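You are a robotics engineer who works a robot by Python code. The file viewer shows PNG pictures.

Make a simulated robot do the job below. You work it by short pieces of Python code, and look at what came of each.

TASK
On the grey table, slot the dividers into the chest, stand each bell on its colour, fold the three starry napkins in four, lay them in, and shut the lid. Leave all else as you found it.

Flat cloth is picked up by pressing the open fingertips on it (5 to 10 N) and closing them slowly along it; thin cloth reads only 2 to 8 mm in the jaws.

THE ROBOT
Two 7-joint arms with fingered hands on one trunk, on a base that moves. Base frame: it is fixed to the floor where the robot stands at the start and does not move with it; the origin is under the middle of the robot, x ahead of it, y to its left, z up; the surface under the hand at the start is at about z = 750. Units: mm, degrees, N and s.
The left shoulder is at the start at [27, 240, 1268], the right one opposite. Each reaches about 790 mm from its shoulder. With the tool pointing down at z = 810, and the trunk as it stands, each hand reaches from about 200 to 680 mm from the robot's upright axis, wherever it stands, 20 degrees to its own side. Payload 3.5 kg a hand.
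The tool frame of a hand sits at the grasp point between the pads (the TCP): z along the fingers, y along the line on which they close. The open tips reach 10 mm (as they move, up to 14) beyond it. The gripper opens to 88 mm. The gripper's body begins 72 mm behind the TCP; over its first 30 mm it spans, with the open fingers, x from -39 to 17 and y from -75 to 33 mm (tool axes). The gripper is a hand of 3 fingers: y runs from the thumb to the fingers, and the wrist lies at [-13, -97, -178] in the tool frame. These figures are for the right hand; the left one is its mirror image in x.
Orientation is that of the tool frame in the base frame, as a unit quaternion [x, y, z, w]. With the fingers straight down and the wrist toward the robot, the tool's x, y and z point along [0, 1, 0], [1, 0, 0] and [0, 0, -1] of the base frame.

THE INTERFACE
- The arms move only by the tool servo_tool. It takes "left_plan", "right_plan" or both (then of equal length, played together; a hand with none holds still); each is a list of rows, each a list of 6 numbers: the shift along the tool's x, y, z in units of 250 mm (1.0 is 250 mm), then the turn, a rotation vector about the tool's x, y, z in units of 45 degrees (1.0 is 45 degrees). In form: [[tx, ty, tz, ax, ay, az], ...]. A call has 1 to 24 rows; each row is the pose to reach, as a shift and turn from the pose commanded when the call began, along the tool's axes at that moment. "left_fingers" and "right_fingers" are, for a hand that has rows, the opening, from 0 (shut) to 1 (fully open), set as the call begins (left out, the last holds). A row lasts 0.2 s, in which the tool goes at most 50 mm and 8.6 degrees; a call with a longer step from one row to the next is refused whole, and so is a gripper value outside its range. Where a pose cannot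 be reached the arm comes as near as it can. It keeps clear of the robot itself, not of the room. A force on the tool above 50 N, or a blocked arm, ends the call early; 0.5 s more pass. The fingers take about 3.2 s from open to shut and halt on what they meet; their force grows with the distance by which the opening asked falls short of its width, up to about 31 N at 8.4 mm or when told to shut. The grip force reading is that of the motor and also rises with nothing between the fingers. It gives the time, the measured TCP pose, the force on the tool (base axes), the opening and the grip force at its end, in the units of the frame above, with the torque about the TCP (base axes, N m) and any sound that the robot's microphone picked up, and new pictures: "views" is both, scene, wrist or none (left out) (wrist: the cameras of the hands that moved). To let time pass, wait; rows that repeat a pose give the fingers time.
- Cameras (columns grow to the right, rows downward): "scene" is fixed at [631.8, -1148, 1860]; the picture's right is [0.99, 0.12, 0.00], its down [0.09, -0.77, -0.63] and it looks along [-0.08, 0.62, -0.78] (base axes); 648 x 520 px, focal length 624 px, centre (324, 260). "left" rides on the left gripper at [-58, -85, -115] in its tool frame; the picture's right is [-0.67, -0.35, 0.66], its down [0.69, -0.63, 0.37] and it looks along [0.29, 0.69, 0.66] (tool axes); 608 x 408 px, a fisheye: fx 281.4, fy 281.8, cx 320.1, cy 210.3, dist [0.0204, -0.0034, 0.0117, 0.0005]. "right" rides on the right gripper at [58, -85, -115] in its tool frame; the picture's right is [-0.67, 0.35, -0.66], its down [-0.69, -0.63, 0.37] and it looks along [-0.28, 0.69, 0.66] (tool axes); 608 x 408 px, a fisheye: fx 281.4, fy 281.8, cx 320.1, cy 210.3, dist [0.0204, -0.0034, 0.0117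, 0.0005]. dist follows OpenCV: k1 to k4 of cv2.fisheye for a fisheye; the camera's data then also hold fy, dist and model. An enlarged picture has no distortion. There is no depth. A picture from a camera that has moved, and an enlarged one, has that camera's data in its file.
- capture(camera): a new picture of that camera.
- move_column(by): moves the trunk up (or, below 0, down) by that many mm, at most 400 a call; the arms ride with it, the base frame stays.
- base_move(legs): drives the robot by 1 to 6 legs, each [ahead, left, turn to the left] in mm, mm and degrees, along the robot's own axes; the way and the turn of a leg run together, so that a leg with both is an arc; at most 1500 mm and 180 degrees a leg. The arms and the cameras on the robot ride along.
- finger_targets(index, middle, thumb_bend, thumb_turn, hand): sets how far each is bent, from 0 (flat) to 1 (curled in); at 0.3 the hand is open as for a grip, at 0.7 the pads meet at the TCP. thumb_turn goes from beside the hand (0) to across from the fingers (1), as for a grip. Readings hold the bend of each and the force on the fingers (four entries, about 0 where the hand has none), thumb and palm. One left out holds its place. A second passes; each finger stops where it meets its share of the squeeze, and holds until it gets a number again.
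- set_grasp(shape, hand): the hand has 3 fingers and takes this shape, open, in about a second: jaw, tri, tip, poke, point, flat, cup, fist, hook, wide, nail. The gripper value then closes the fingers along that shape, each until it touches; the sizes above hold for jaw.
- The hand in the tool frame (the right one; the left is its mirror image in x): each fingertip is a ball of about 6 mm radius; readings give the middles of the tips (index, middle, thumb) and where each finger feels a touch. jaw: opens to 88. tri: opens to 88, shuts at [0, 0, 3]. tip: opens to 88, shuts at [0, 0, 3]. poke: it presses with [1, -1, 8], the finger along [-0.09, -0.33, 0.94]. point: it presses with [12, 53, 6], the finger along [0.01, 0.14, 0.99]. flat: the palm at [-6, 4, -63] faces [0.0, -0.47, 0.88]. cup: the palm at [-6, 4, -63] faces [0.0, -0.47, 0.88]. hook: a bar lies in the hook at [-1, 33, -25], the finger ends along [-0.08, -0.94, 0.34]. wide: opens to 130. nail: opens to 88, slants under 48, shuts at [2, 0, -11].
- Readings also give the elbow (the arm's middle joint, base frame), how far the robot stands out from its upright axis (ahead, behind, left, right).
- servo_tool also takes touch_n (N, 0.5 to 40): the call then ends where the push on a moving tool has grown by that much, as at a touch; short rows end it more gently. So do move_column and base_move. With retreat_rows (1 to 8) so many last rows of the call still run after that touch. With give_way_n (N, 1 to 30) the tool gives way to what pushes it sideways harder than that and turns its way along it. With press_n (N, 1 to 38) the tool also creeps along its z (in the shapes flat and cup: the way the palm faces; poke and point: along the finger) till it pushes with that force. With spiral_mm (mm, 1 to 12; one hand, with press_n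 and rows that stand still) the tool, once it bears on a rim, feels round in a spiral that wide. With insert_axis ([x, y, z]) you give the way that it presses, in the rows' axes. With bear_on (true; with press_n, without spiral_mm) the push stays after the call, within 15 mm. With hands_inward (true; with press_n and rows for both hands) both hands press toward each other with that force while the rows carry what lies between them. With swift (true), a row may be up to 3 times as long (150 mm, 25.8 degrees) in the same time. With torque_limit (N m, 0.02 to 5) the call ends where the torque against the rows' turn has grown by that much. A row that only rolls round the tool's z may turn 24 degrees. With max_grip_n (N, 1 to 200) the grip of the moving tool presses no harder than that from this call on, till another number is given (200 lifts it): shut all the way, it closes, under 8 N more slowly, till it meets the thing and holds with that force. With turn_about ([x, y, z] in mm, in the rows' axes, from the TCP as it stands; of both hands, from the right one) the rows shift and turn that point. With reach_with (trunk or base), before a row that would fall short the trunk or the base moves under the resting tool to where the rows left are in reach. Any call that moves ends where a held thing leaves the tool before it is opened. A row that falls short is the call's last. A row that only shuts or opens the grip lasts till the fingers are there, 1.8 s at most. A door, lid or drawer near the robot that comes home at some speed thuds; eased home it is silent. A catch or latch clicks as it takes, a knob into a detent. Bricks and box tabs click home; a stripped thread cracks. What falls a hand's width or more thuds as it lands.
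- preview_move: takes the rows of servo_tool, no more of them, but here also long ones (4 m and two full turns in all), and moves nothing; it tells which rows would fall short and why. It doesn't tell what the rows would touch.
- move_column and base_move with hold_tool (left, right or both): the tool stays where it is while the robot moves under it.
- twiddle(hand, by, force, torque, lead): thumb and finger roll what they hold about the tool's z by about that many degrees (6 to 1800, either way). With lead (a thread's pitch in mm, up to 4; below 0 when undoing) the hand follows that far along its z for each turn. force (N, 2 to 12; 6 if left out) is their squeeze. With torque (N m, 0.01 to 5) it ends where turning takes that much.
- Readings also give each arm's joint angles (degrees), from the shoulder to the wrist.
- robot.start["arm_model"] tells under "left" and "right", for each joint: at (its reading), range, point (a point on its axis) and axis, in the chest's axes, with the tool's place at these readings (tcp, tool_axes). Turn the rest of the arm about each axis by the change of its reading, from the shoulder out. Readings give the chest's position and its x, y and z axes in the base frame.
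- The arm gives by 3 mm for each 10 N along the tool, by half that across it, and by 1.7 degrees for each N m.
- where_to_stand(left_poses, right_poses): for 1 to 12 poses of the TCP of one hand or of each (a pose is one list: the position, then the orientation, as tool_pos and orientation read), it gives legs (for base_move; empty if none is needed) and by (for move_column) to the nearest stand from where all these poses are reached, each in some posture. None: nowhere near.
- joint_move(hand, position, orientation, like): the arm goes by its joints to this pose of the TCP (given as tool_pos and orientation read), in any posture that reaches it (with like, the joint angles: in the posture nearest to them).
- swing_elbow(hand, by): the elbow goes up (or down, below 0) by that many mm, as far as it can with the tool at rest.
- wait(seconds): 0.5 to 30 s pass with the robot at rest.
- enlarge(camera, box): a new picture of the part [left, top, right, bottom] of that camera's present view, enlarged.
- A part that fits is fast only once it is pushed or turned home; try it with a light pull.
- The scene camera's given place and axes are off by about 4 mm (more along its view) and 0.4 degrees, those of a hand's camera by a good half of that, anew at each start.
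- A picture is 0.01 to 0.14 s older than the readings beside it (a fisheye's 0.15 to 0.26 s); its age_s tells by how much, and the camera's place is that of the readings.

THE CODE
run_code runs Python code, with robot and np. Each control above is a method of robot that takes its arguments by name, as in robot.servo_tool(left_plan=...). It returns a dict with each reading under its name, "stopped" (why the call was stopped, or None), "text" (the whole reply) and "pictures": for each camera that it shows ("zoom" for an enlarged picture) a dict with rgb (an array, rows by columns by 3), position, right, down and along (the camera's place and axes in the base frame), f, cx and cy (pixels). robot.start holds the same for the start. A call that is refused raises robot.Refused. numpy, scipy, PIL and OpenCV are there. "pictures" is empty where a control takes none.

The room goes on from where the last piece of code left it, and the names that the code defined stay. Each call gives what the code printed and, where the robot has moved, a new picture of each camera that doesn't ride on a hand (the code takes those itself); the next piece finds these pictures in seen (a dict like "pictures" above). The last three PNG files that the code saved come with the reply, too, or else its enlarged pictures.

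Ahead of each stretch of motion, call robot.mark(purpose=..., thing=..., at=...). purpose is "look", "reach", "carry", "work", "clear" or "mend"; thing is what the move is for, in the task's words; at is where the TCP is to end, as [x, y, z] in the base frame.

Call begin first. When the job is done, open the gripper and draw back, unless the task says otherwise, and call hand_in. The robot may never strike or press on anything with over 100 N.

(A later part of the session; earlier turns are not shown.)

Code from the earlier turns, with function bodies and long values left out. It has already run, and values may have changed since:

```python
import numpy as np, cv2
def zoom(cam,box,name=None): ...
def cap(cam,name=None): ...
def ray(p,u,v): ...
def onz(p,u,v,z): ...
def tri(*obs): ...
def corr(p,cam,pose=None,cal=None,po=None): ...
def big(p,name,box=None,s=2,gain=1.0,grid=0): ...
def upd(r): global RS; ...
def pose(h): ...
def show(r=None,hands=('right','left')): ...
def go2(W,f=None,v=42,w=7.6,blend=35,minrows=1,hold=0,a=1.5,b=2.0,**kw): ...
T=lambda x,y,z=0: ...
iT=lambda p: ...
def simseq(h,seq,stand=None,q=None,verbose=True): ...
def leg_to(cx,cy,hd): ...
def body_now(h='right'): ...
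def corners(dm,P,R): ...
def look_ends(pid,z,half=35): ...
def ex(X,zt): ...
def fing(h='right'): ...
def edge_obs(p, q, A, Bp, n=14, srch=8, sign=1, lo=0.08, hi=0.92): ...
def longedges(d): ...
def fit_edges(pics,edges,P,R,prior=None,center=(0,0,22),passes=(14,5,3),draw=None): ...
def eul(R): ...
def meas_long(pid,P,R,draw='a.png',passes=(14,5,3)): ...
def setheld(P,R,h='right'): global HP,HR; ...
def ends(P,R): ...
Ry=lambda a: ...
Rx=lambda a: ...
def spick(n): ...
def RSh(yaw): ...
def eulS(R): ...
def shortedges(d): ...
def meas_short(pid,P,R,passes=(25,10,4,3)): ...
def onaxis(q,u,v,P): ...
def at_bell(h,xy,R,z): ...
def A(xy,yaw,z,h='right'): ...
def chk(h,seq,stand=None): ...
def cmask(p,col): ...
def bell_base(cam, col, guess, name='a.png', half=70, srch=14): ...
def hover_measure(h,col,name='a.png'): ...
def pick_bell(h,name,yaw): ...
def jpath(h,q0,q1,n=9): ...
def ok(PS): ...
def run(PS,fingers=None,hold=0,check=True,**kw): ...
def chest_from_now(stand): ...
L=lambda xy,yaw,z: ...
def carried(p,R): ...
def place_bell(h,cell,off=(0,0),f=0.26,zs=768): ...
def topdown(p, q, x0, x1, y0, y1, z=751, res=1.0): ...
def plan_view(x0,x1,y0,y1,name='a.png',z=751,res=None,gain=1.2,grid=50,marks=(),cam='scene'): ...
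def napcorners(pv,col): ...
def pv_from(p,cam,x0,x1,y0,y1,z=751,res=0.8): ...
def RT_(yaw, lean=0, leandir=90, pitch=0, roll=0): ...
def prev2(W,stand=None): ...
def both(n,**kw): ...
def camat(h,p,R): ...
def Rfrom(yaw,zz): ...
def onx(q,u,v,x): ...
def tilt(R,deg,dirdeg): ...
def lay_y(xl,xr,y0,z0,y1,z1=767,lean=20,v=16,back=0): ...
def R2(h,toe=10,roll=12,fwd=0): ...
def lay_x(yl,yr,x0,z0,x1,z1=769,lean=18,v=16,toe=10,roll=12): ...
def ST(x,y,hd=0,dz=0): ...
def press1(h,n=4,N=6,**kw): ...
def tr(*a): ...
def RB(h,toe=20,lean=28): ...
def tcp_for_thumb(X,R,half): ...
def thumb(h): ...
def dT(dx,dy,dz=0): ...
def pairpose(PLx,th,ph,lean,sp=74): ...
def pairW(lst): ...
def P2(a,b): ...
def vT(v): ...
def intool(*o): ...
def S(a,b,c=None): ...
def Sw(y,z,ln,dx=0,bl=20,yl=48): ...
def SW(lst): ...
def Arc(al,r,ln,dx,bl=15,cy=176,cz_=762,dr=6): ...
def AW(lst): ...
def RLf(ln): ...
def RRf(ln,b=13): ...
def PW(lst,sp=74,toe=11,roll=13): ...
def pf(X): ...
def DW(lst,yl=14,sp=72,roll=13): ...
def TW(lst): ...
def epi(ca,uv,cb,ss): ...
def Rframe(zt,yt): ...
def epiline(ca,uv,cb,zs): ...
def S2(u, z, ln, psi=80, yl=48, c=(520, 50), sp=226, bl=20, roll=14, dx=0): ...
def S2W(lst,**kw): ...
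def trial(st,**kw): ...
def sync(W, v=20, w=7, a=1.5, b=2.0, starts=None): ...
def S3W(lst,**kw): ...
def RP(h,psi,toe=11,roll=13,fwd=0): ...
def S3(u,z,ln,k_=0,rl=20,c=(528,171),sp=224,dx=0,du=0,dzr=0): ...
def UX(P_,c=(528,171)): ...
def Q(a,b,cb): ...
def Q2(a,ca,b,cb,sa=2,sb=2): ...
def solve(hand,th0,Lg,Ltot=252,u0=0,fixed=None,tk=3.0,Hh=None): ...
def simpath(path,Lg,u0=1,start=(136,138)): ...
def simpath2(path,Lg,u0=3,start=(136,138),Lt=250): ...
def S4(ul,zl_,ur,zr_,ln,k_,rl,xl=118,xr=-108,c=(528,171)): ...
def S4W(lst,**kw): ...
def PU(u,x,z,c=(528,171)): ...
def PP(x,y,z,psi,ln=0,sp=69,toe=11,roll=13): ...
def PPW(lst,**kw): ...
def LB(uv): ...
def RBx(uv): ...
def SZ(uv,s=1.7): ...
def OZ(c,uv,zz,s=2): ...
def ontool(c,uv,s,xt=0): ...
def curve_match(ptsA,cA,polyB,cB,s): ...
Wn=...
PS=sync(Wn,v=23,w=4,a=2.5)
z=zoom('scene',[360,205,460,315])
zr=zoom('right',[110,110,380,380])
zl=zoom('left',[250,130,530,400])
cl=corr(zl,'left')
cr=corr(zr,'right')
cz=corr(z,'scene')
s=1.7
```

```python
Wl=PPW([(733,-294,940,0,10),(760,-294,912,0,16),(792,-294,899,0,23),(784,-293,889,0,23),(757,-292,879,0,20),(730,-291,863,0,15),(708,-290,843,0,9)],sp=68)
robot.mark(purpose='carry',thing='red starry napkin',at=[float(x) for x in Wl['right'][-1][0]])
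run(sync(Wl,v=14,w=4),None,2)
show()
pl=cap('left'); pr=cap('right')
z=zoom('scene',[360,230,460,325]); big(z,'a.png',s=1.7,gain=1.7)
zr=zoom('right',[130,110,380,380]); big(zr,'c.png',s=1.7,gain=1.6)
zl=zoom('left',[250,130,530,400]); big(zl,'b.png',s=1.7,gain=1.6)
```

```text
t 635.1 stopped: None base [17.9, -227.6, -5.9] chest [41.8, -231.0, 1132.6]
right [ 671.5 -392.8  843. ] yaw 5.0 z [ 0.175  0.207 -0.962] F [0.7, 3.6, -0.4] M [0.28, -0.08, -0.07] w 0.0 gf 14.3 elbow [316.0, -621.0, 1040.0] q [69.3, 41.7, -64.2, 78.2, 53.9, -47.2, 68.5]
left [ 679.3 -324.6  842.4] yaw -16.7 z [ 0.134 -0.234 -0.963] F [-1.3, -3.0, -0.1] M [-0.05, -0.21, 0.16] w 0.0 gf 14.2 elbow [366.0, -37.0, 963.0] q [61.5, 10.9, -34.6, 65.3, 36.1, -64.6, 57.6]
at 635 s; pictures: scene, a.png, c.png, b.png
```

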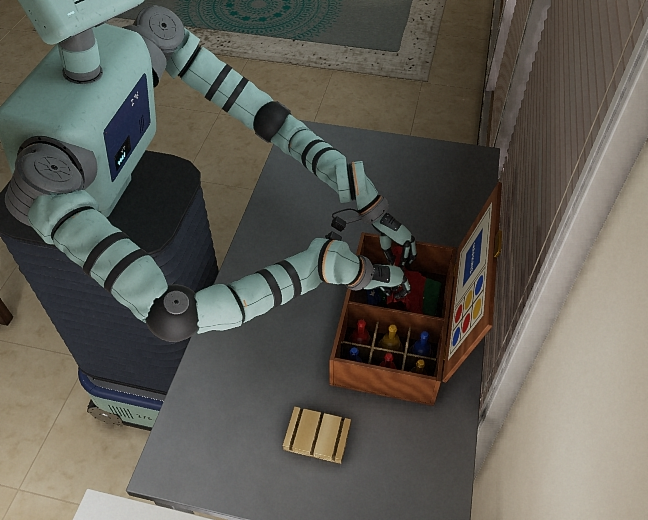

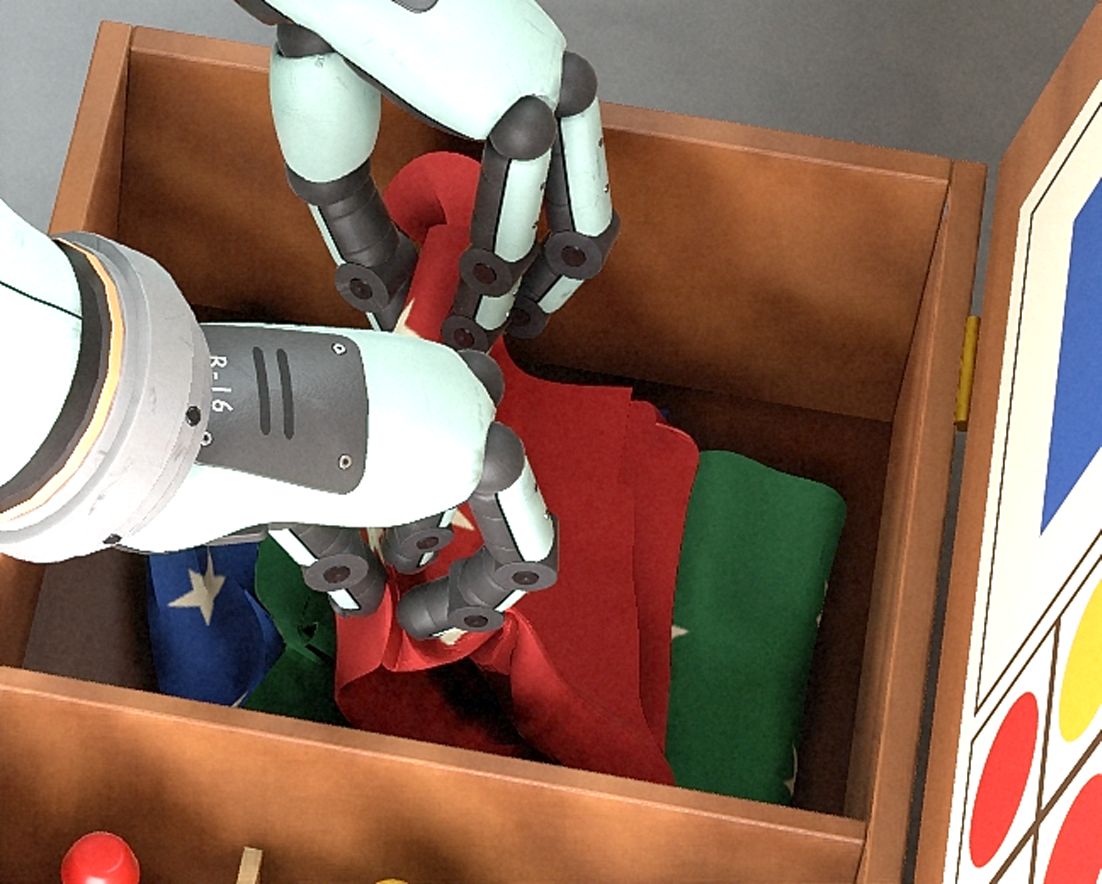

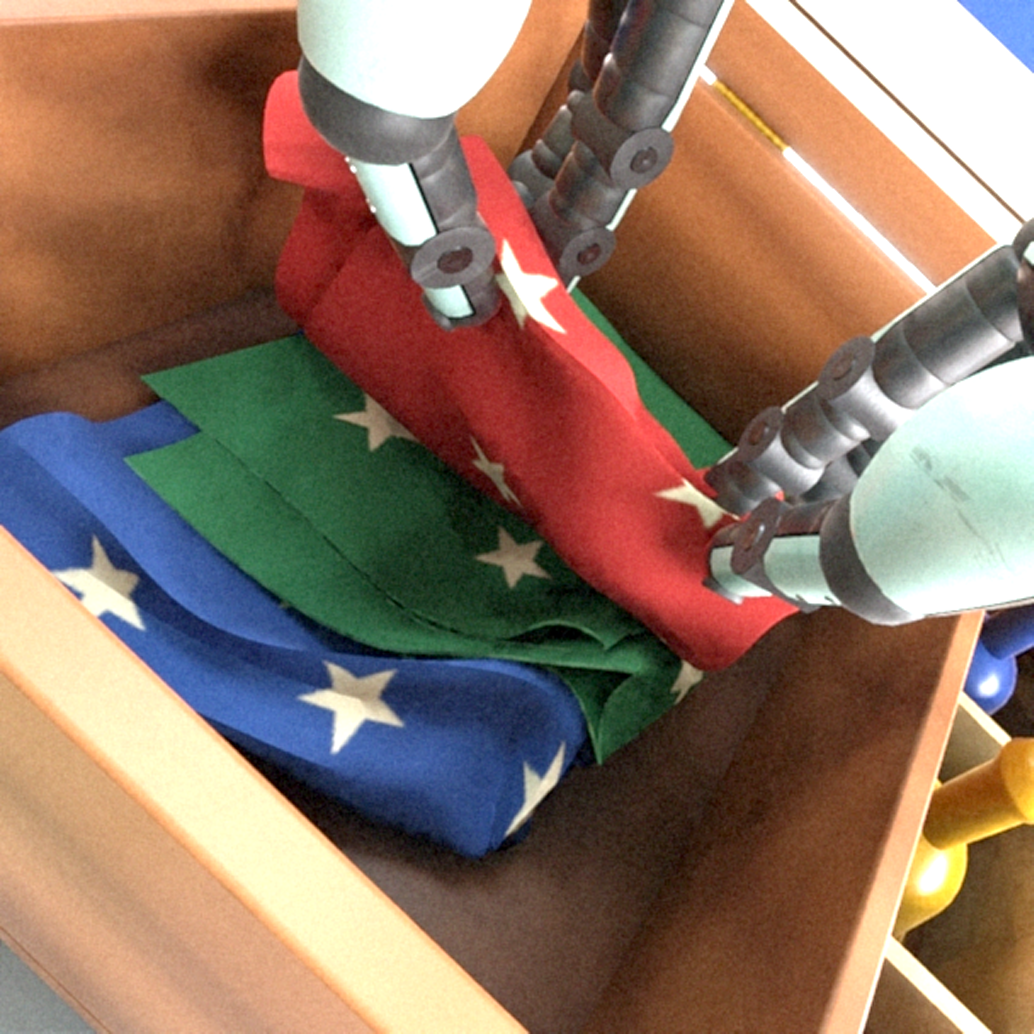

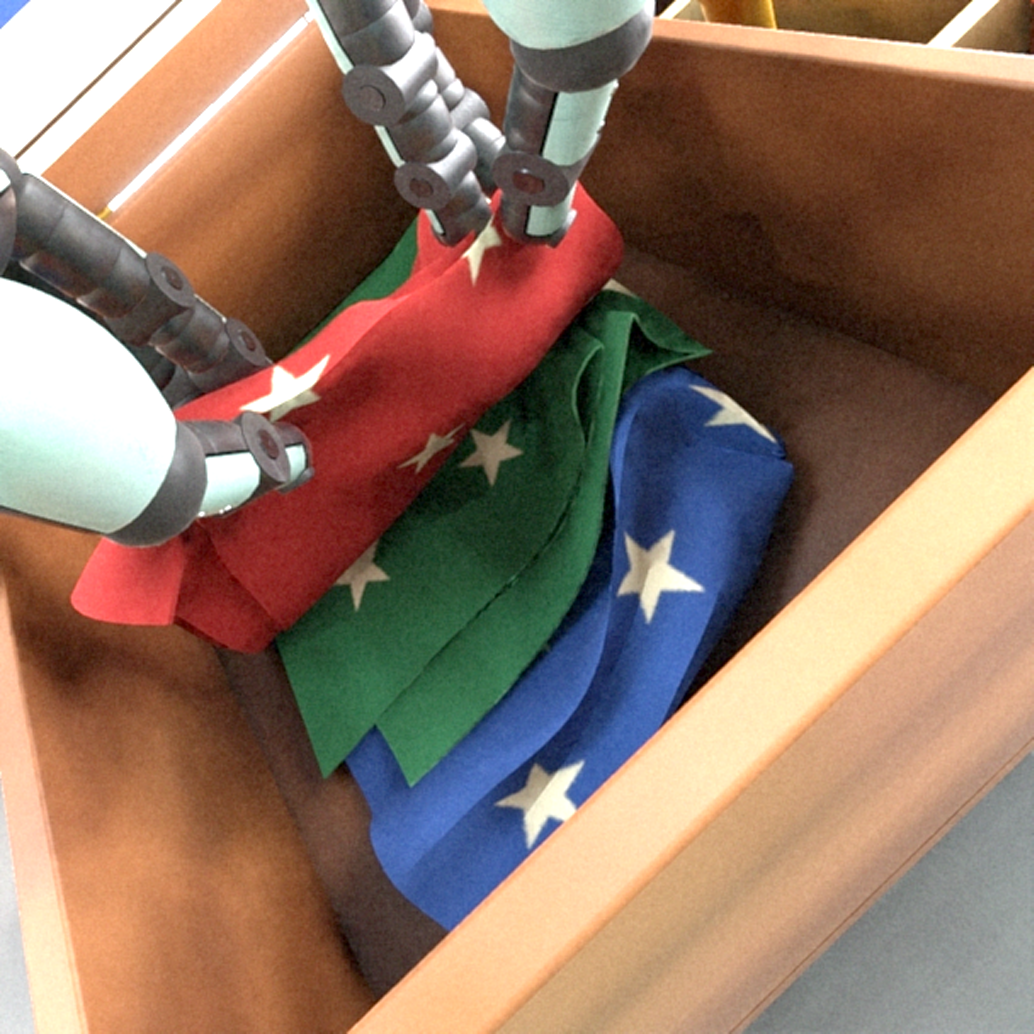

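```python
Wl=PPW([(691,-290,826,0,5),(677,-290,810,0,2)],sp=68)
robot.mark(purpose='carry',thing='red starry napkin',at=[float(x) for x in Wl['right'][-1][0]])
run(sync(Wl,v=12,w=4)); show()
Wl=PPW([(675,-290,804,0,0)],sp=70)
robot.mark(purpose='clear',thing='red starry napkin',at=[float(x) for x in Wl['right'][-1][0]])
go2(Wl,f={'left':0.28,'right':0.28},v=6,minrows=5); show()
Wl=PPW([(672,-289,835,0,-2),(670,-287,875,0,-3),(658,-283,915,0,-6)],sp=76)
run(sync(Wl,v=18,w=4),None,2); show()
pl=cap('left'); pr=cap('right')
z=zoom('scene',[350,230,460,325]); big(z,'a.png',s=1.7,gain=1.7)
zr=zoom('right',[130,150,380,400]); big(zr,'c.png',s=1.7,gain=1.7)
zl=zoom('left',[260,150,510,400]); big(zl,'b.png',s=1.7,gain=1.7)
```

```text
t 636.8 stopped: None base [17.9, -227.6, -5.9] chest [41.7, -230.9, 1132.9]
right [ 640.7 -390.2  810. ] yaw 5.1 z [ 0.055  0.224 -0.973] F [-1.1, 4.4, 0.3] M [0.12, -0.42, -0.03] w 0.0 gf 13.8 elbow [311.0, -624.0, 1032.0] q [67.6, 42.1, -66.0, 79.6, 60.2, -49.5, 67.7]
left [ 647.6 -322.1  810.5] yaw -16.7 z [ 0.01  -0.232 -0.973] F [-0.7, -4.0, 0.1] M [0.16, 0.16, 0.11] w 0.0 gf 13.9 elbow [362.0, -27.0, 955.0] q [59.5, 12.4, -38.2, 67.4, 43.0, -68.3, 61.1]
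t 639.6 stopped: None base [17.9, -227.6, -5.9] chest [41.7, -230.8, 1132.9]
right [ 639.3 -390.1  804.4] yaw 5.2 z [ 0.027  0.222 -0.975] F [-1.5, -0.6, 0.0] M [0.26, -0.44, 0.06] w 24.4 gf 0.1 elbow [313.0, -621.0, 1032.0] q [67.9, 41.5, -66.4, 78.2, 62.4, -50.0, 66.6]
left [ 646.5 -319.8  804.6] yaw -16.3 z [-0.017 -0.226 -0.974] F [-0.5, -0.5, 0.5] M [0.17, -0.28, 0.12] w 25.2 gf 0.0 elbow [362.0, -29.0, 956.0] q [59.8, 12.1, -37.9, 66.0, 44.4, -69.1, 60.9]
t 641.7 stopped: None base [17.9, -227.6, -5.9] chest [41.9, -230.9, 1132.9]
right [ 623.  -384.7  915.2] yaw 4.5 z [-0.08   0.237 -0.968] F [-2.4, -0.4, -0.8] M [0.14, -0.42, -0.19] w 24.4 gf 0.0 elbow [322.0, -637.0, 1097.0] q [78.5, 48.1, -63.7, 86.7, 84.0, -67.7, 71.0]
left [ 630.8 -310.4  914.8] yaw -16.4 z [-0.13  -0.21  -0.969] F [-0.1, 0.2, -1.2] M [-0.07, -0.07, 0.01] w 25.2 gf 0.2 elbow [386.0, -27.0, 993.0] q [66.7, 14.5, -29.8, 75.9, 62.7, -96.7, 70.5]
at 642 s; pictures: scene, a.png, c.png, b.png
```

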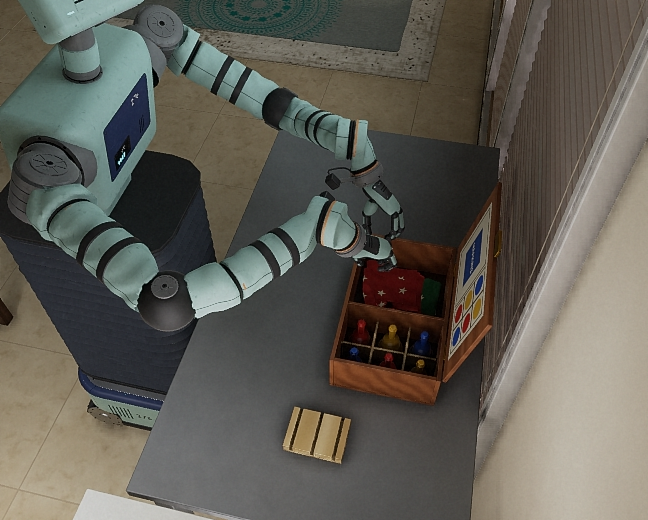

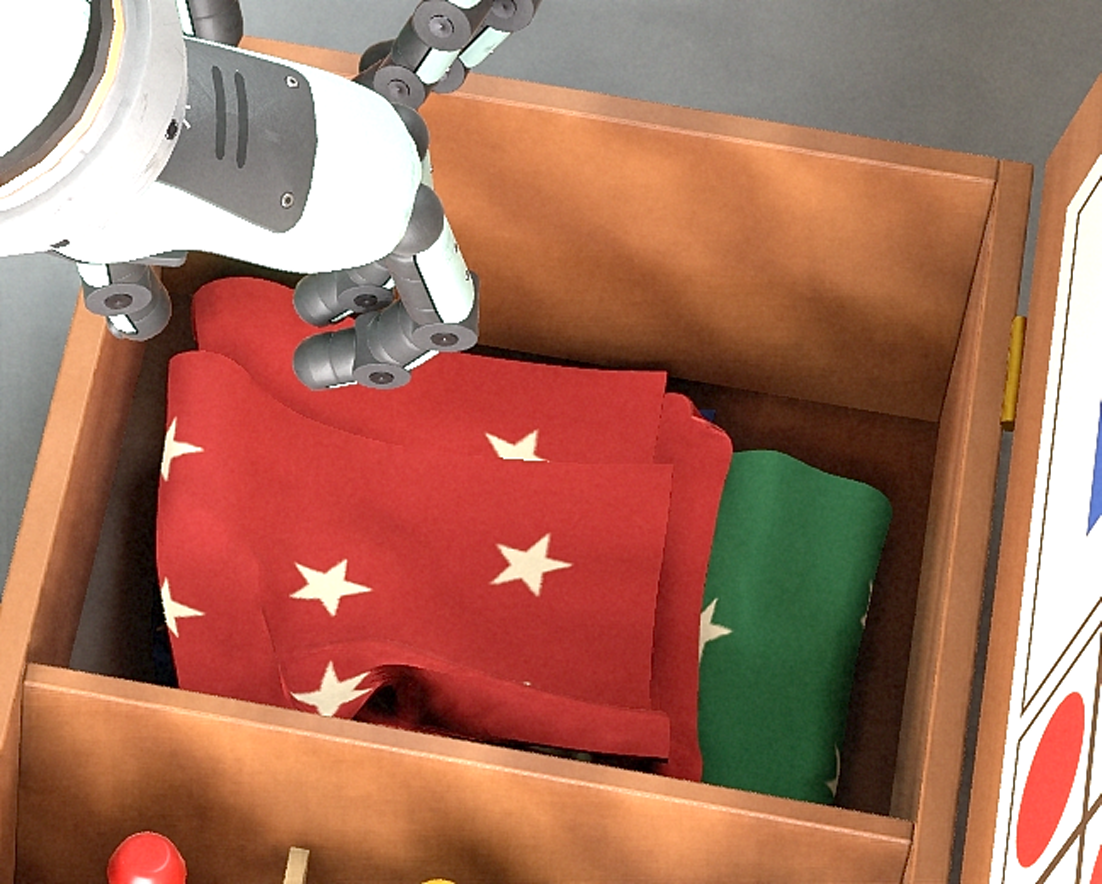

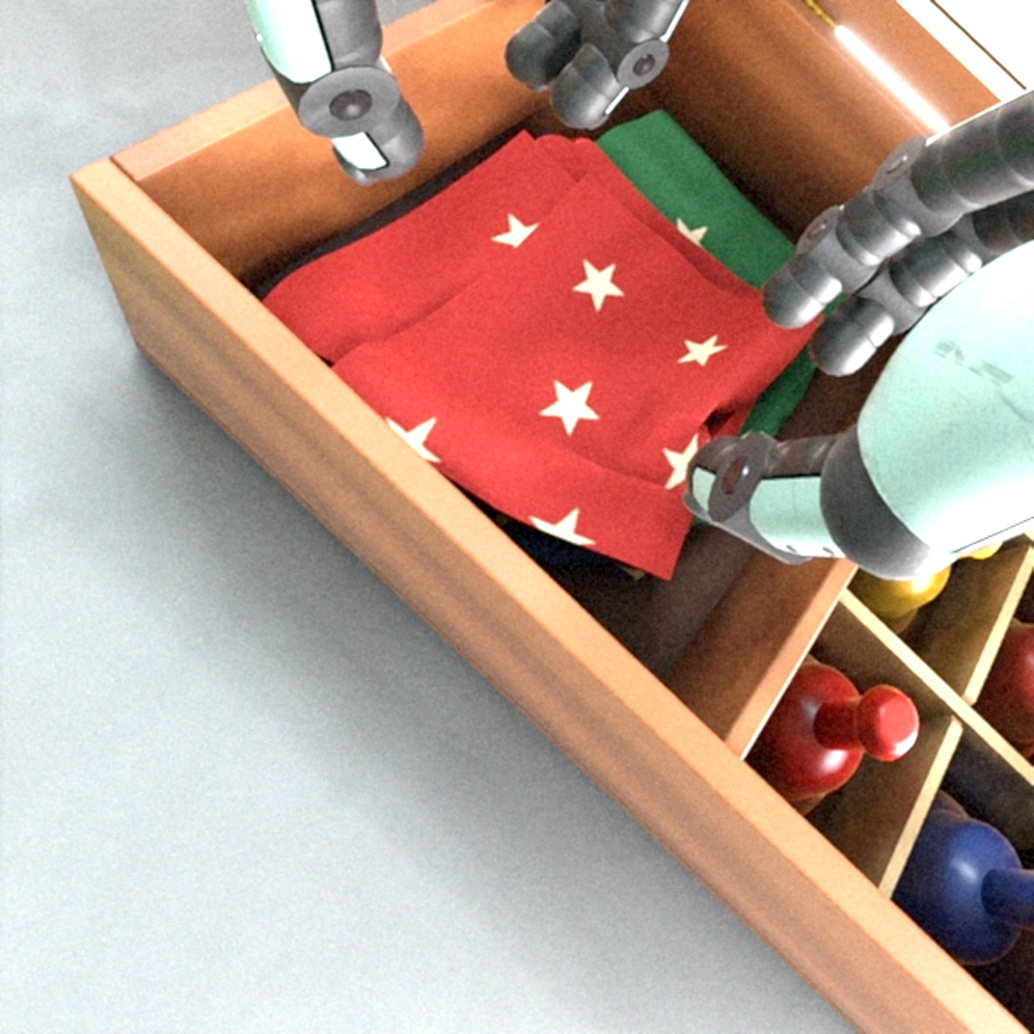

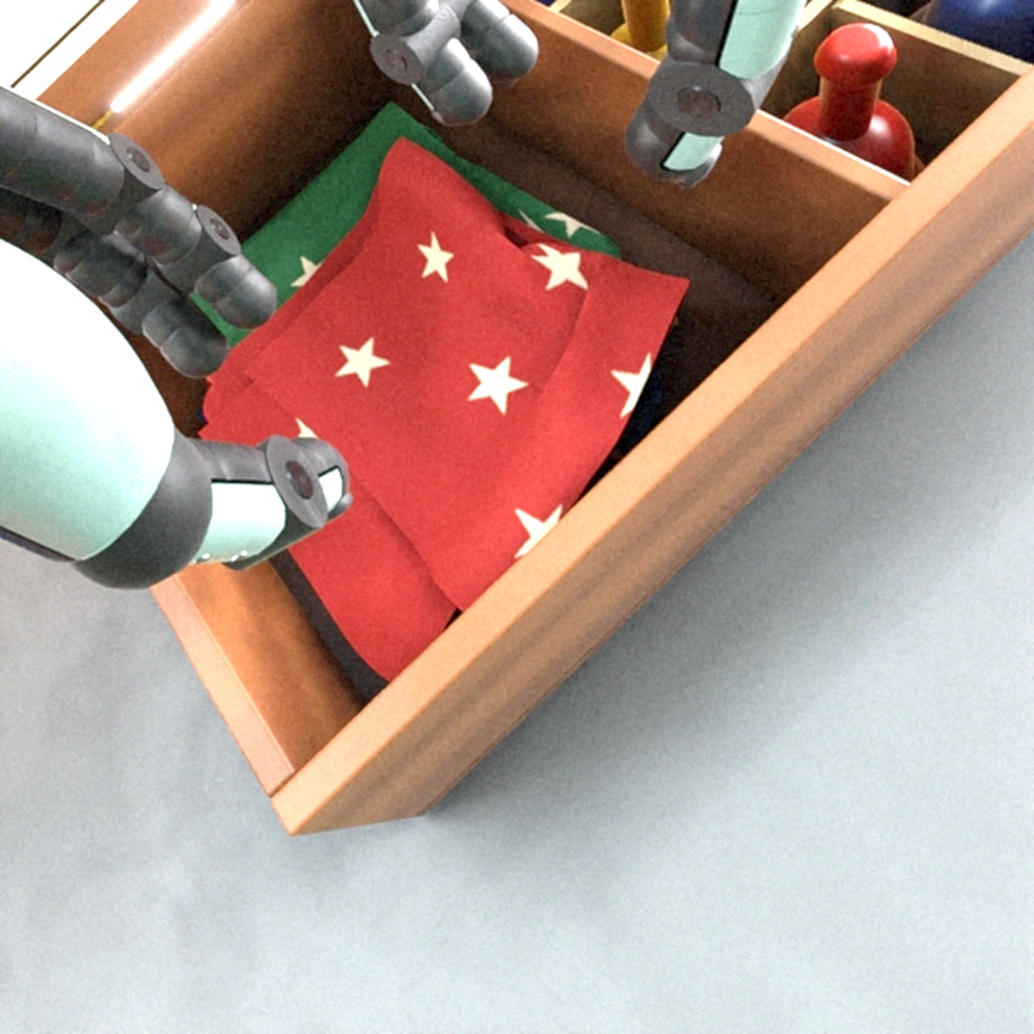

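```python
cl=corr(zl,'left'); cr=corr(zr,'right'); s=1.7
for nm,a,b in (('star',(362,362),(598,283)),('star',(497,384),(570,406)),('star',(436,257),(702,351)),('star R',(560,266),(684,461)),('crease star L',(536,530),(413,438)),('crease star R',(636,385),(565,528)),('crease right',(690,279),(670,578)),('inner corner',(198,435),(527,129)),('outer corner',(243,368),(590,173))):
    print(nm,tr((cl,a[0]/s,a[1]/s),(cr,b[0]/s,b[1]/s)))
z=zoom('scene',[325,300,455,410]); big(z,'a.png',s=1.7,gain=1.6)
z2=zoom('scene',[425,170,545,390]); big(z2,'b.png',s=2.0,gain=1.3,grid=50)
big(pr,'c.png',s=2,gain=1.3,grid=50)
```

```text
star (array([ 722., -263.,  774.]), [0.0, 0.0])
star (array([ 680., -288.,  784.]), [0.2, 0.2])
star (array([ 726., -306.,  783.]), [0.3, 0.3])
star R (array([ 686., -325.,  800.]), [0.5, 0.5])
crease star L (array([ 640., -265.,  794.]), [0.5, 0.5])
crease star R (array([ 649., -312.,  796.]), [0.1, 0.1])
crease right (array([ 657., -343.,  803.]), [0.1, 0.1])
inner corner (array([ 751., -200.,  769.]), [0.6, 0.6])
outer corner (array([ 753., -230.,  775.]), [0.4, 0.4])
at 642 s; pictures: a.png, b.png, c.png
```

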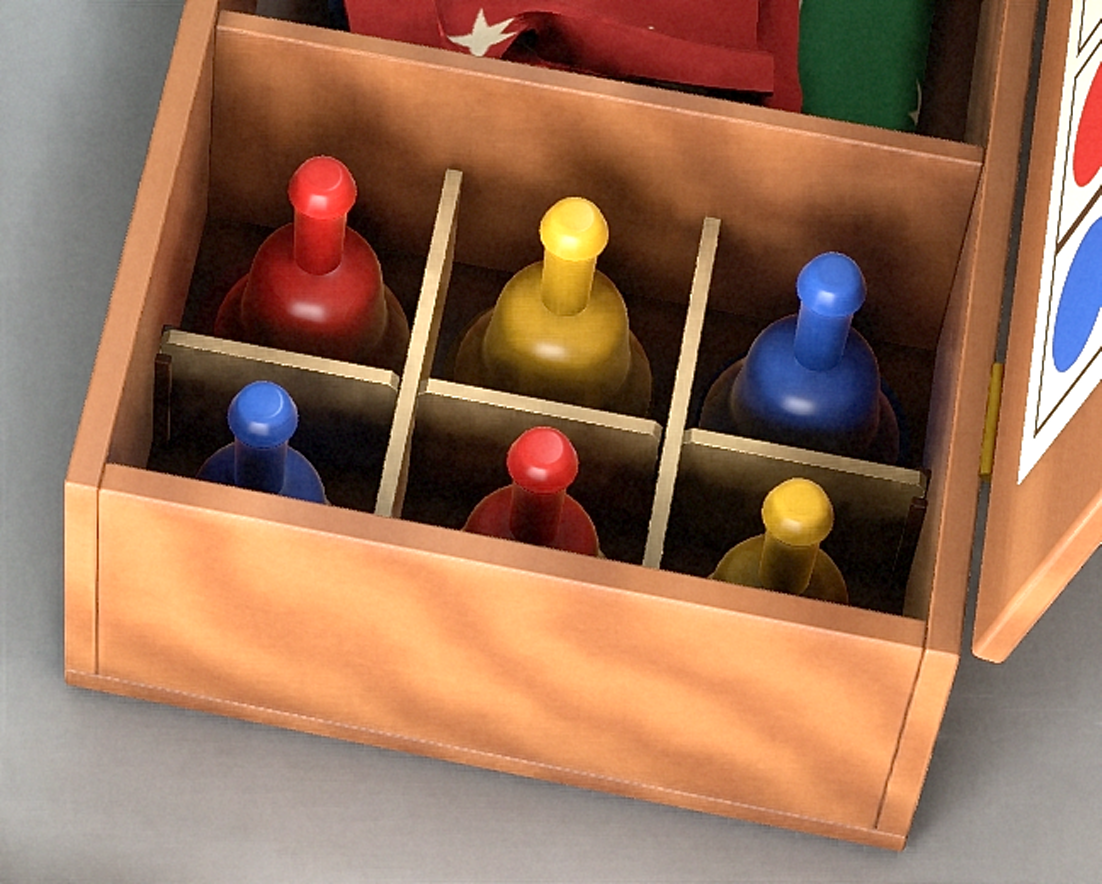

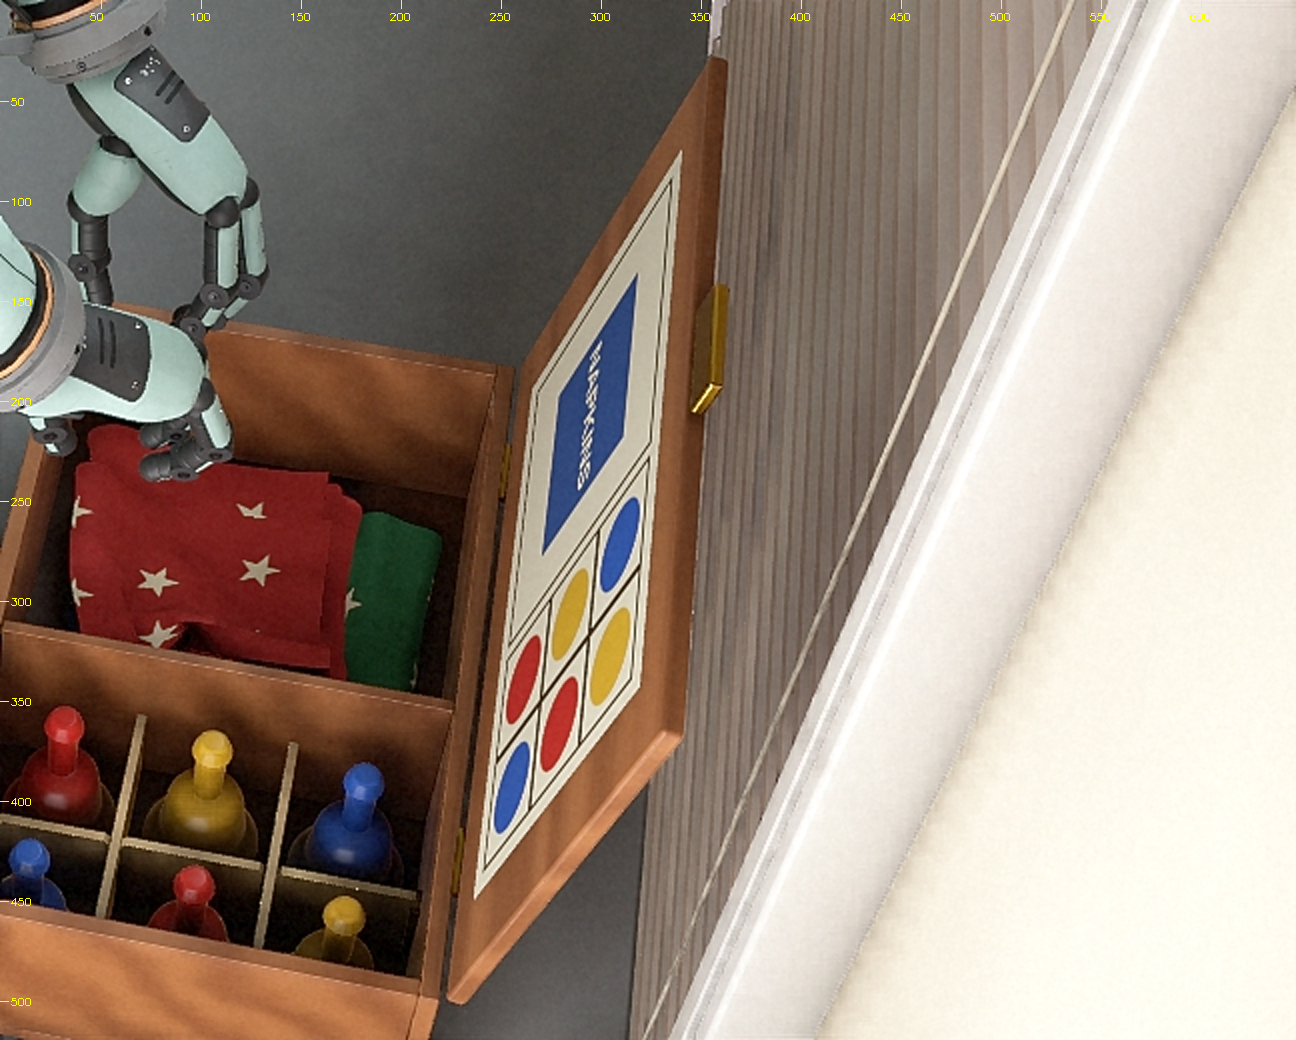

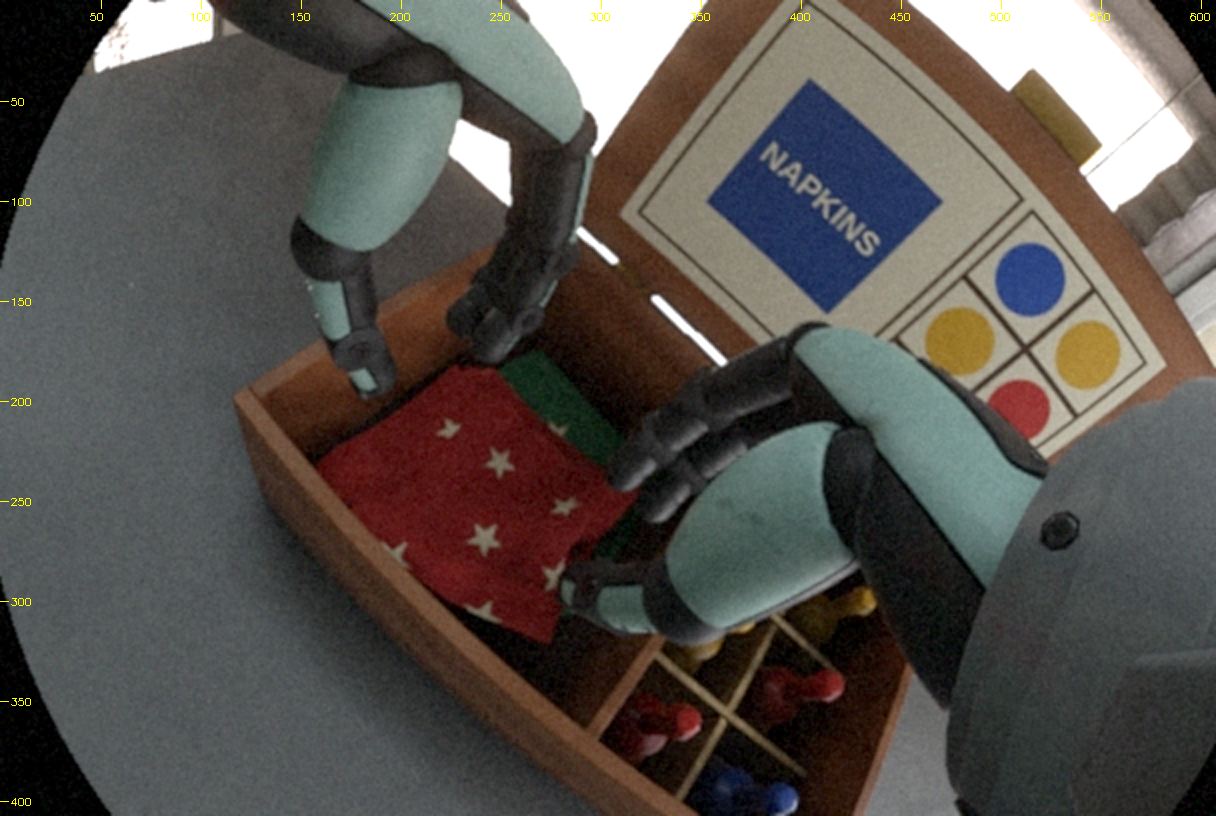

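```python
big(pl,'a.png',s=2,gain=1.3,grid=50)
zr=zoom('right',[480,10,600,110]); big(zr,'b.png',s=1.6,gain=1.2,grid=50)
zs=zoom('scene',[480,225,520,270]); big(zs,'c.png',s=1.6,gain=1.3,grid=50)
```

```text
at 642 s; pictures: a.png, b.png, c.png
```

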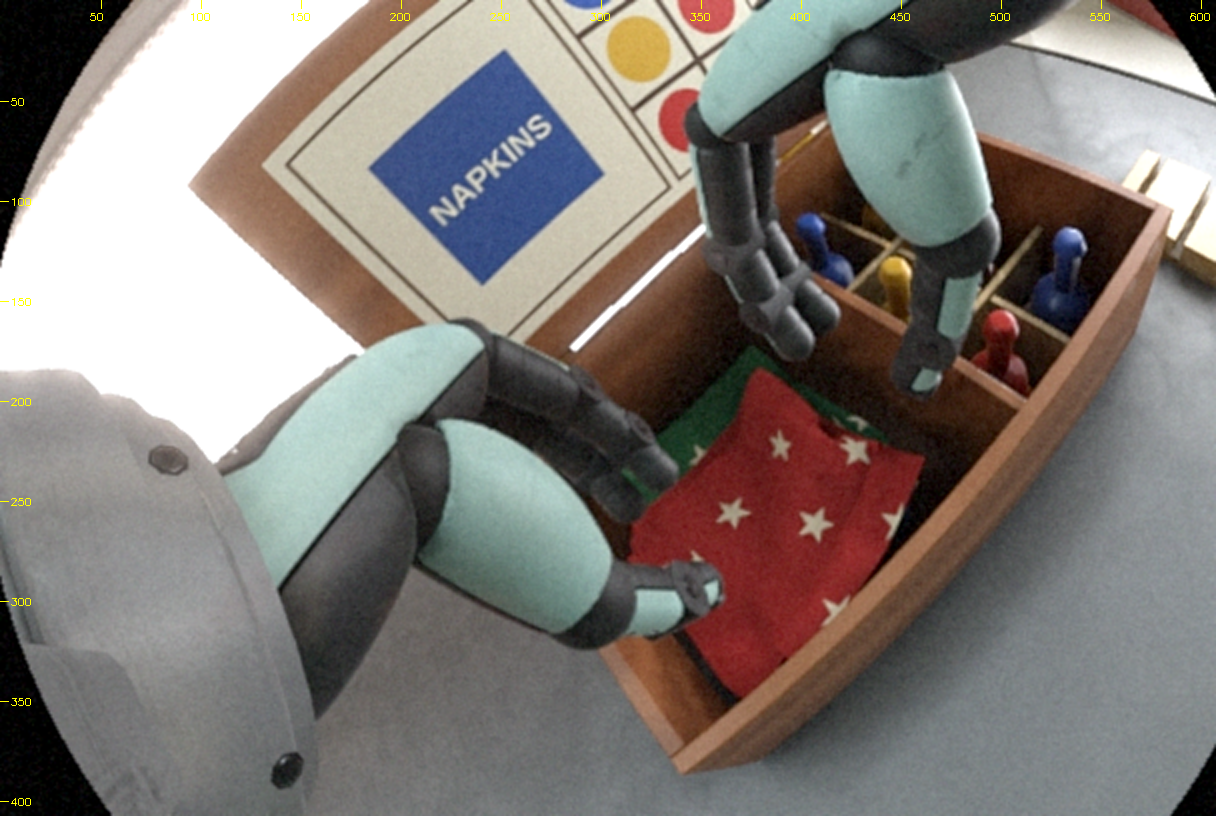

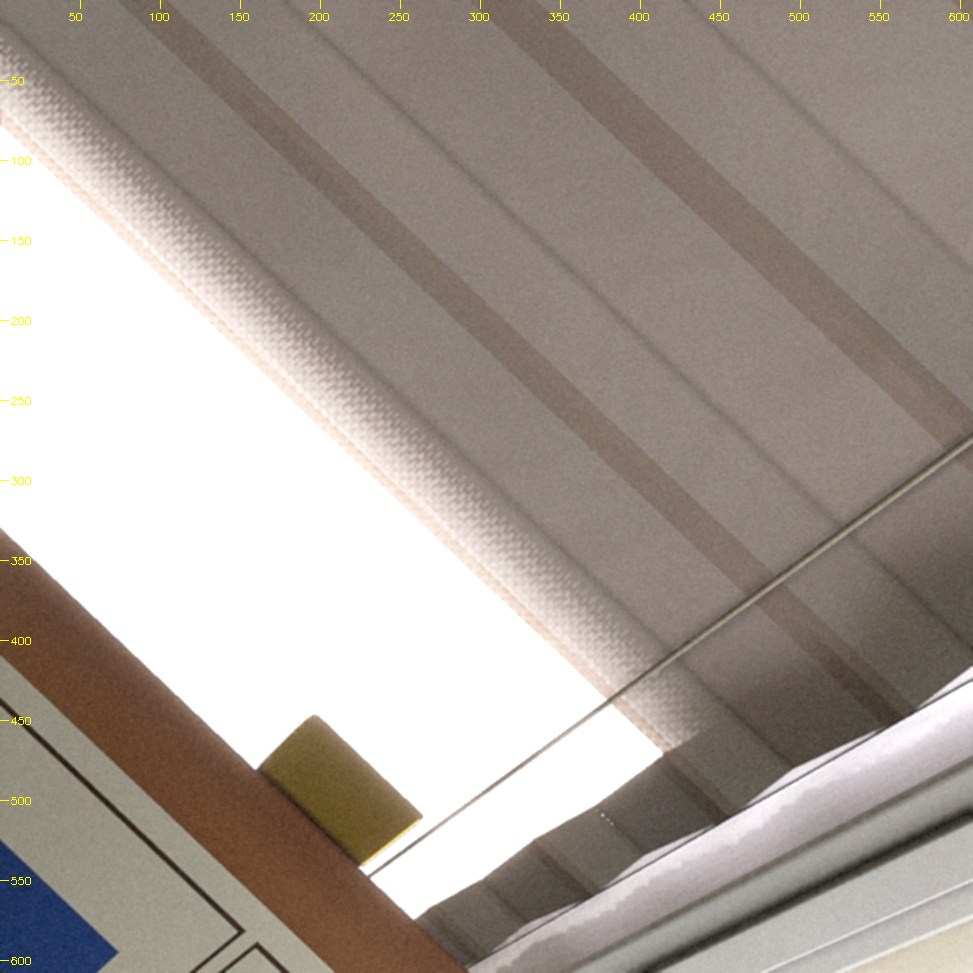

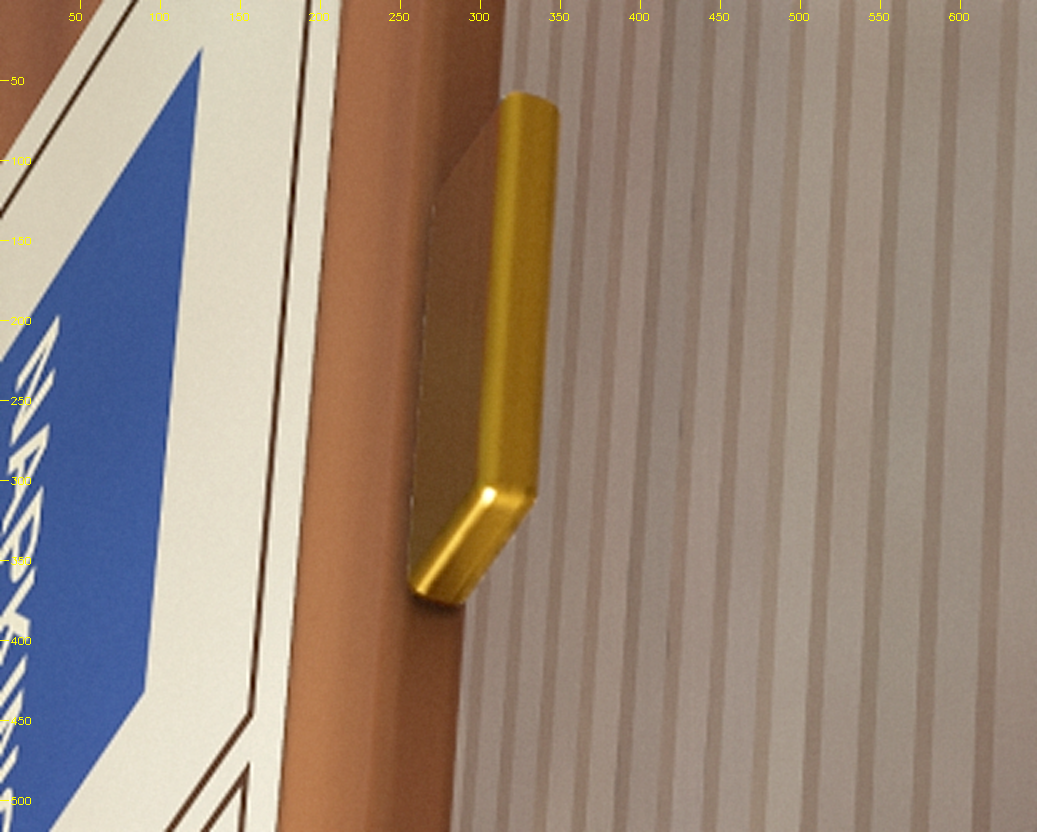

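```python
czs=corr(zs,'scene'); crz=corr(zr,'right'); cz2=corr(z2,'scene'); cl=corr(pl,'left'); cr=corr(pr,'right'); s=1.6
def trf(*a):
    X,e=tri(*a); return iT(X).round(1).tolist(),e
print('tab top-left',trf((czs,503/s,94/s),(crz,315/s,713/s)),'top-right',trf((czs,483/s,492/s),(crz,423/s,817/s)))
print('tab foot-left',trf((czs,432/s,200/s),(crz,257/s,769/s)),'foot-right',trf((czs,409/s,588/s),(crz,358/s,866/s)))
print('tab back top right',iT(onz(czs,537/s,500/s,1071)).round(1),'back foot',iT(onz(czs,464/s,603/s,1050)).round(1))
print('lid top-left inner',trf((cz2,711/2,57/2),(cl,188/2,186/2)))
print('blue square',trf((cl,369/2,169/2),(cr,810/2,80/2)),trf((cl,505/2,49/2),(cr,942/2,201/2)),trf((cl,604/2,173/2),(cr,828/2,312/2)),trf((cl,483/2,286/2),(cr,708/2,202/2)))
print('hinge',trf((cz2,506/2,447/2),(cr,618/2,264/2)),trf((cz2,502/2,498/2),(cr,652/2,296/2)))
def plane(c,a,b):
    o,d1=ray(c,*a); o,d2=ray(c,*b); n=np.cross(d1,d2); n/=np.linalg.norm(n); return n,n@o
n1,d1=plane(cz2,(1070/2,0),(645/2,1035/2)); n2,d2=plane(crz,(370/s,877/s),(970/s,437/s))
for zz in (950,1050,1200,1350): print('cord',iT(np.linalg.solve([n1,n2,[0,0,1]],[d1,d2,zz])).round())
print('lid bottom right corner',[OZ(cz2,uv,zz) for uv,zz in (((448,998),850),((466,1002),848))],'lid top right',[OZ(cz2,uv,zz) for uv,zz in (((664,733),1049),((683,740),1047))])
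```

```text
tab top-left ([873.0, -322.0, 1067.0], [0.0, 0.0]) top-right ([873.8, -370.4, 1066.8], [0.1, 0.1])
tab foot-left ([869.9, -321.6, 1050.4], [0.4, 0.4]) foot-right ([870.4, -369.4, 1050.3], [0.4, 0.4])
tab back top right [ 877.8 -374.2 1071. ] back foot [ 875.5 -369.3 1050. ]
lid top-left inner ([868.5, -185.1, 1048.2], [1.5, 1.5])
blue square ([853.4, -251.0, 989.3], [0.5, 0.5]) ([848.2, -334.3, 990.9], [0.5, 0.5]) ([831.4, -334.1, 913.2], [0.5, 0.5]) ([837.4, -250.9, 908.8], [0.6, 0.6])
hinge ([823.4, -232.6, 849.3], [0.3, 0.3]) ([824.7, -259.6, 847.6], [0.0, 0.0])
cord [ 933. -391.  950.]
cord [ 933. -390. 1050.]
cord [ 933. -389. 1200.]
cord [ 933. -388. 1350.]
lid bottom right corner [[827.2, -507.7, 850.0], [834.2, -506.7, 848.0]] lid top right [[869.7, -507.8, 1049.0], [876.2, -507.8, 1047.0]]
at 642 s; pictures: none, as the robot has not moved
```

```python
HX,HZ=824.3,849.0
def lidpose(ang,r=215.2,y=-346,ln=None):
    # ang: angle of the pinch point from shut (about 1.4 when shut, 103.5 open)
    if ln is None: ln=np.interp(ang,[1.4,103.5],[72,10])
    c=np.array([HX-r*np.cos(np.radians(ang)),HZ+r*np.sin(np.radians(ang))]); zt=np.array([np.sin(np.radians(ln)),-np.cos(np.radians(ln))])
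    q=c-3*zt; return (T(q[0],y,q[1]),RT_(0,ln,180))
print(iT(lidpose(103.5)[0]),iT(lidpose(1.4)[0]))
app=[(T(760,-340,1000),RT_(4,8,200)),(T(805,-346,1085),RT_(0,14,180)),(T(860,-346,1094),RT_(0,14,180)),(T(873,-346,1080),RT_(0,11,180)),lidpose(103.5)]
arc=[lidpose(a) for a in (90,75,60,45,30,15,1.4)]
ret=[(T(560,-346,872),RT_(0,70,180)),(T(520,-380,930),RT_(5,45,180))]
Lp=[(T(640,-170,960),R2('left',11,8,0)),(T(520,-20,960),R2('left',11,4,0))]
for st in ((100,-225,0),(110,-225,0),(85,-215,10),(100,-170,0)):
    print(st,prev2({'right':app+arc+ret},ST(*st)),'|',prev2({'left':Lp},ST(*st)))
simseq('right',app+arc+ret,ST(105,-225,0))
```

```text
[ 874.016 -346.    1061.208] [ 606.311 -346.     855.185]
(100, -225, 0) right hand would fall short: row 14 (row 14: joint 4 at its end (1 is at the shoulder); short by 13.0 mm and 4.0 degrees; the last pose is in reach with the trunk moved by 50.0 mm; with reach_with the robot looks for a place from which the rows are in reach) | every row is in reach
(110, -225, 0) right hand would fall short: row 14 (row 14: joint 4 at its end (1 is at the shoulder); short by 18.0 mm and 6.0 degrees; the last pose is in reach with the trunk moved by 50.0 mm; with reach_with the robot looks for a place from which the rows are in reach) | every row is in reach
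(85, -215, 10) right hand would fall short: row 14 (row 14: joint 4 at its end (1 is at the shoulder); short by 26.0 mm and 9.0 degrees; the last pose is in reach with the trunk moved by 50.0 mm; with reach_with the robot looks for a place from which the rows are in reach) | every row is in reach
(100, -170, 0) right hand would fall short: row 14 (row 14: joint 4 at its end (1 is at the shoulder); short by 16.0 mm and 5.0 degrees; the last pose is in reach with the trunk moved by 50.0 mm; with reach_with the robot looks for a place from which the rows are in reach) | every row is in reach
[ 722. -414. 1000.] err 0.0/0.0 [ 88.  49. -65.  88.  75. -79.  82.] elbow [ 400. -634. 1142.]
[ 766. -425. 1085.] err 0.0/0.0 [ 96.  46. -64.  77.  76. -82.  79.] elbow [ 413. -606. 1179.]
[ 821. -430. 1094.] err 0.0/0.0 [100.  36. -63.  53.  76. -74.  64.] elbow [ 432. -555. 1183.]
[ 834. -432. 1080.] err 0.0/0.0 [101.  31. -62.  41.  78. -72.  56.] elbow [ 439. -527. 1181.]
[ 835. -432. 1061.] err 0.0/0.0 [100.  30. -62.  40.  78. -71.  55.] elbow [ 440. -525. 1172.]
[ 785. -427. 1067.] err 0.0/0.0 [ 94.  44. -64.  76.  67. -76.  79.] elbow [ 416. -604. 1162.]
[ 729. -421. 1060.] err 0.0/0.0 [ 87.  52. -63. 100.  55. -84.  98.] elbow [ 391. -647. 1146.]
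[ 677. -416. 1038.] err 0.0/0.0 [ 79.  56. -64. 117.  41. -93. 112.] elbow [ 372. -671. 1116.]
[ 632. -411. 1003.] err 0.0/0.0 [  69.   55.  -68.  127.   24. -102.  122.] elbow [ 355. -680. 1072.]
[ 598. -408.  958.] err 0.0/0.0 [  61.   52.  -76.  128.    3. -108.  130.] elbow [ 337. -678. 1026.]
[ 576. -406.  906.] err 0.0/0.0 [  54.   48.  -84.  120.  -16. -112.  140.] elbow [ 320. -667.  984.]
[ 569. -405.  855.] err 0.0/0.0 [  49.   42.  -89.  106.  -29. -115.  151.] elbow [ 308. -646.  949.]
[ 523. -400.  872.] err 0.0/0.0 [  46.   44.  -90.  117.  -29. -120.  146.] elbow [ 291. -659.  946.]
[ 479. -430.  930.] err 16.8/16.8 [-19. -21. -16. 142.   9. -39. -17.] elbow [  32. -352.  867.]
at 642 s; pictures: scene
```

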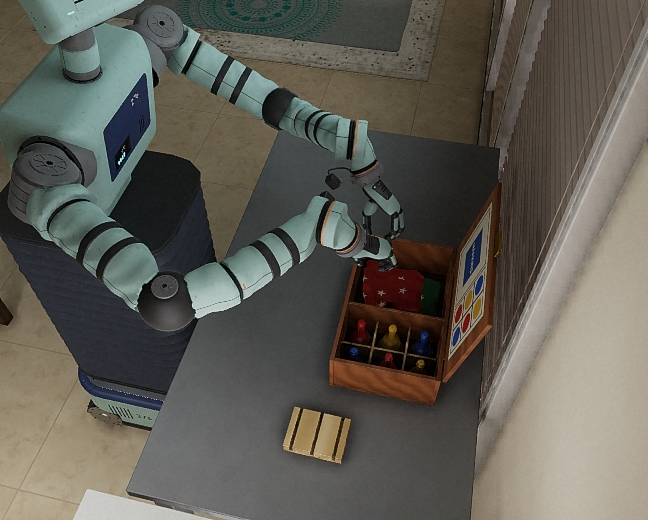

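```python
def lidpose(ang,r=215.2,y=-346,ln=None):
    if ln is None: ln=np.interp(ang,[1.4,103.5],[67,10])
    c=np.array([HX-r*np.cos(np.radians(ang)),HZ+r*np.sin(np.radians(ang))]); zt=np.array([np.sin(np.radians(ln)),-np.cos(np.radians(ln))])
    q=c-3*zt; return (T(q[0],y,q[1]),RT_(0,ln,180))
robot.mark(purpose='reach',thing='lid',at=[float(x) for x in lidpose(103.5)[0]])
upd(robot.base_move(legs=[leg_to(*ST(101,-225)[:3])]))
print(iT(pose('left')[0]),iT(pose('right')[0]))
Wa={'right':[(T(738,-335,975),RT_(9,12,240)),(T(790,-344,1070),RT_(3,14,195)),(T(845,-346,1096),RT_(0,14,180)),(T(870,-346,1090),RT_(0,12,180))],
    'left':[(T(690,-200,955),R2('left',11,10,-2)),(T(600,-70,965),R2('left',11,6,0)),(T(545,-5,960),R2('left',11,4,0)),(T(532,10,958),R2('left',11,4,0))]}
run(sync(Wa,v=30,w=6),{'right':0.3,'left':0.6},2); show()
zs=zoom('scene',[455,195,535,275]); big(zs,'a.png',s=1.7,gain=1.3)
zr=zoom('right',[200,170,400,370]); big(zr,'b.png',s=1.6,gain=1.2)
```

```text
[ 719.322 -244.563  914.6  ] [ 719.323 -319.44   915.1  ]
t 647.0 stopped: None base [75.8, -235.3, -5.7] chest [101.0, -235.5, 1133.6]
right [ 830.7 -430.8 1090.4] yaw -5.7 z [ 0.21  -0.025 -0.977] F [0.1, -0.1, -0.2] M [0.26, -0.05, -0.07] w 25.2 gf 0.0 elbow [430.0, -528.0, 1185.0] q [101.4, 30.8, -60.7, 41.9, 76.7, -72.3, 56.0]
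left [530.1 -43.2 957.4] yaw -16.5 z [-0.007 -0.07  -0.997] F [-0.9, -0.2, 0.1] M [-0.2, -0.04, 0.01] w 50.8 gf 0.0 elbow [316.0, 209.0, 969.0] q [29.6, 52.8, -3.9, 137.4, 92.2, -119.2, 80.8]
at 647 s; pictures: scene, a.png, b.png
```

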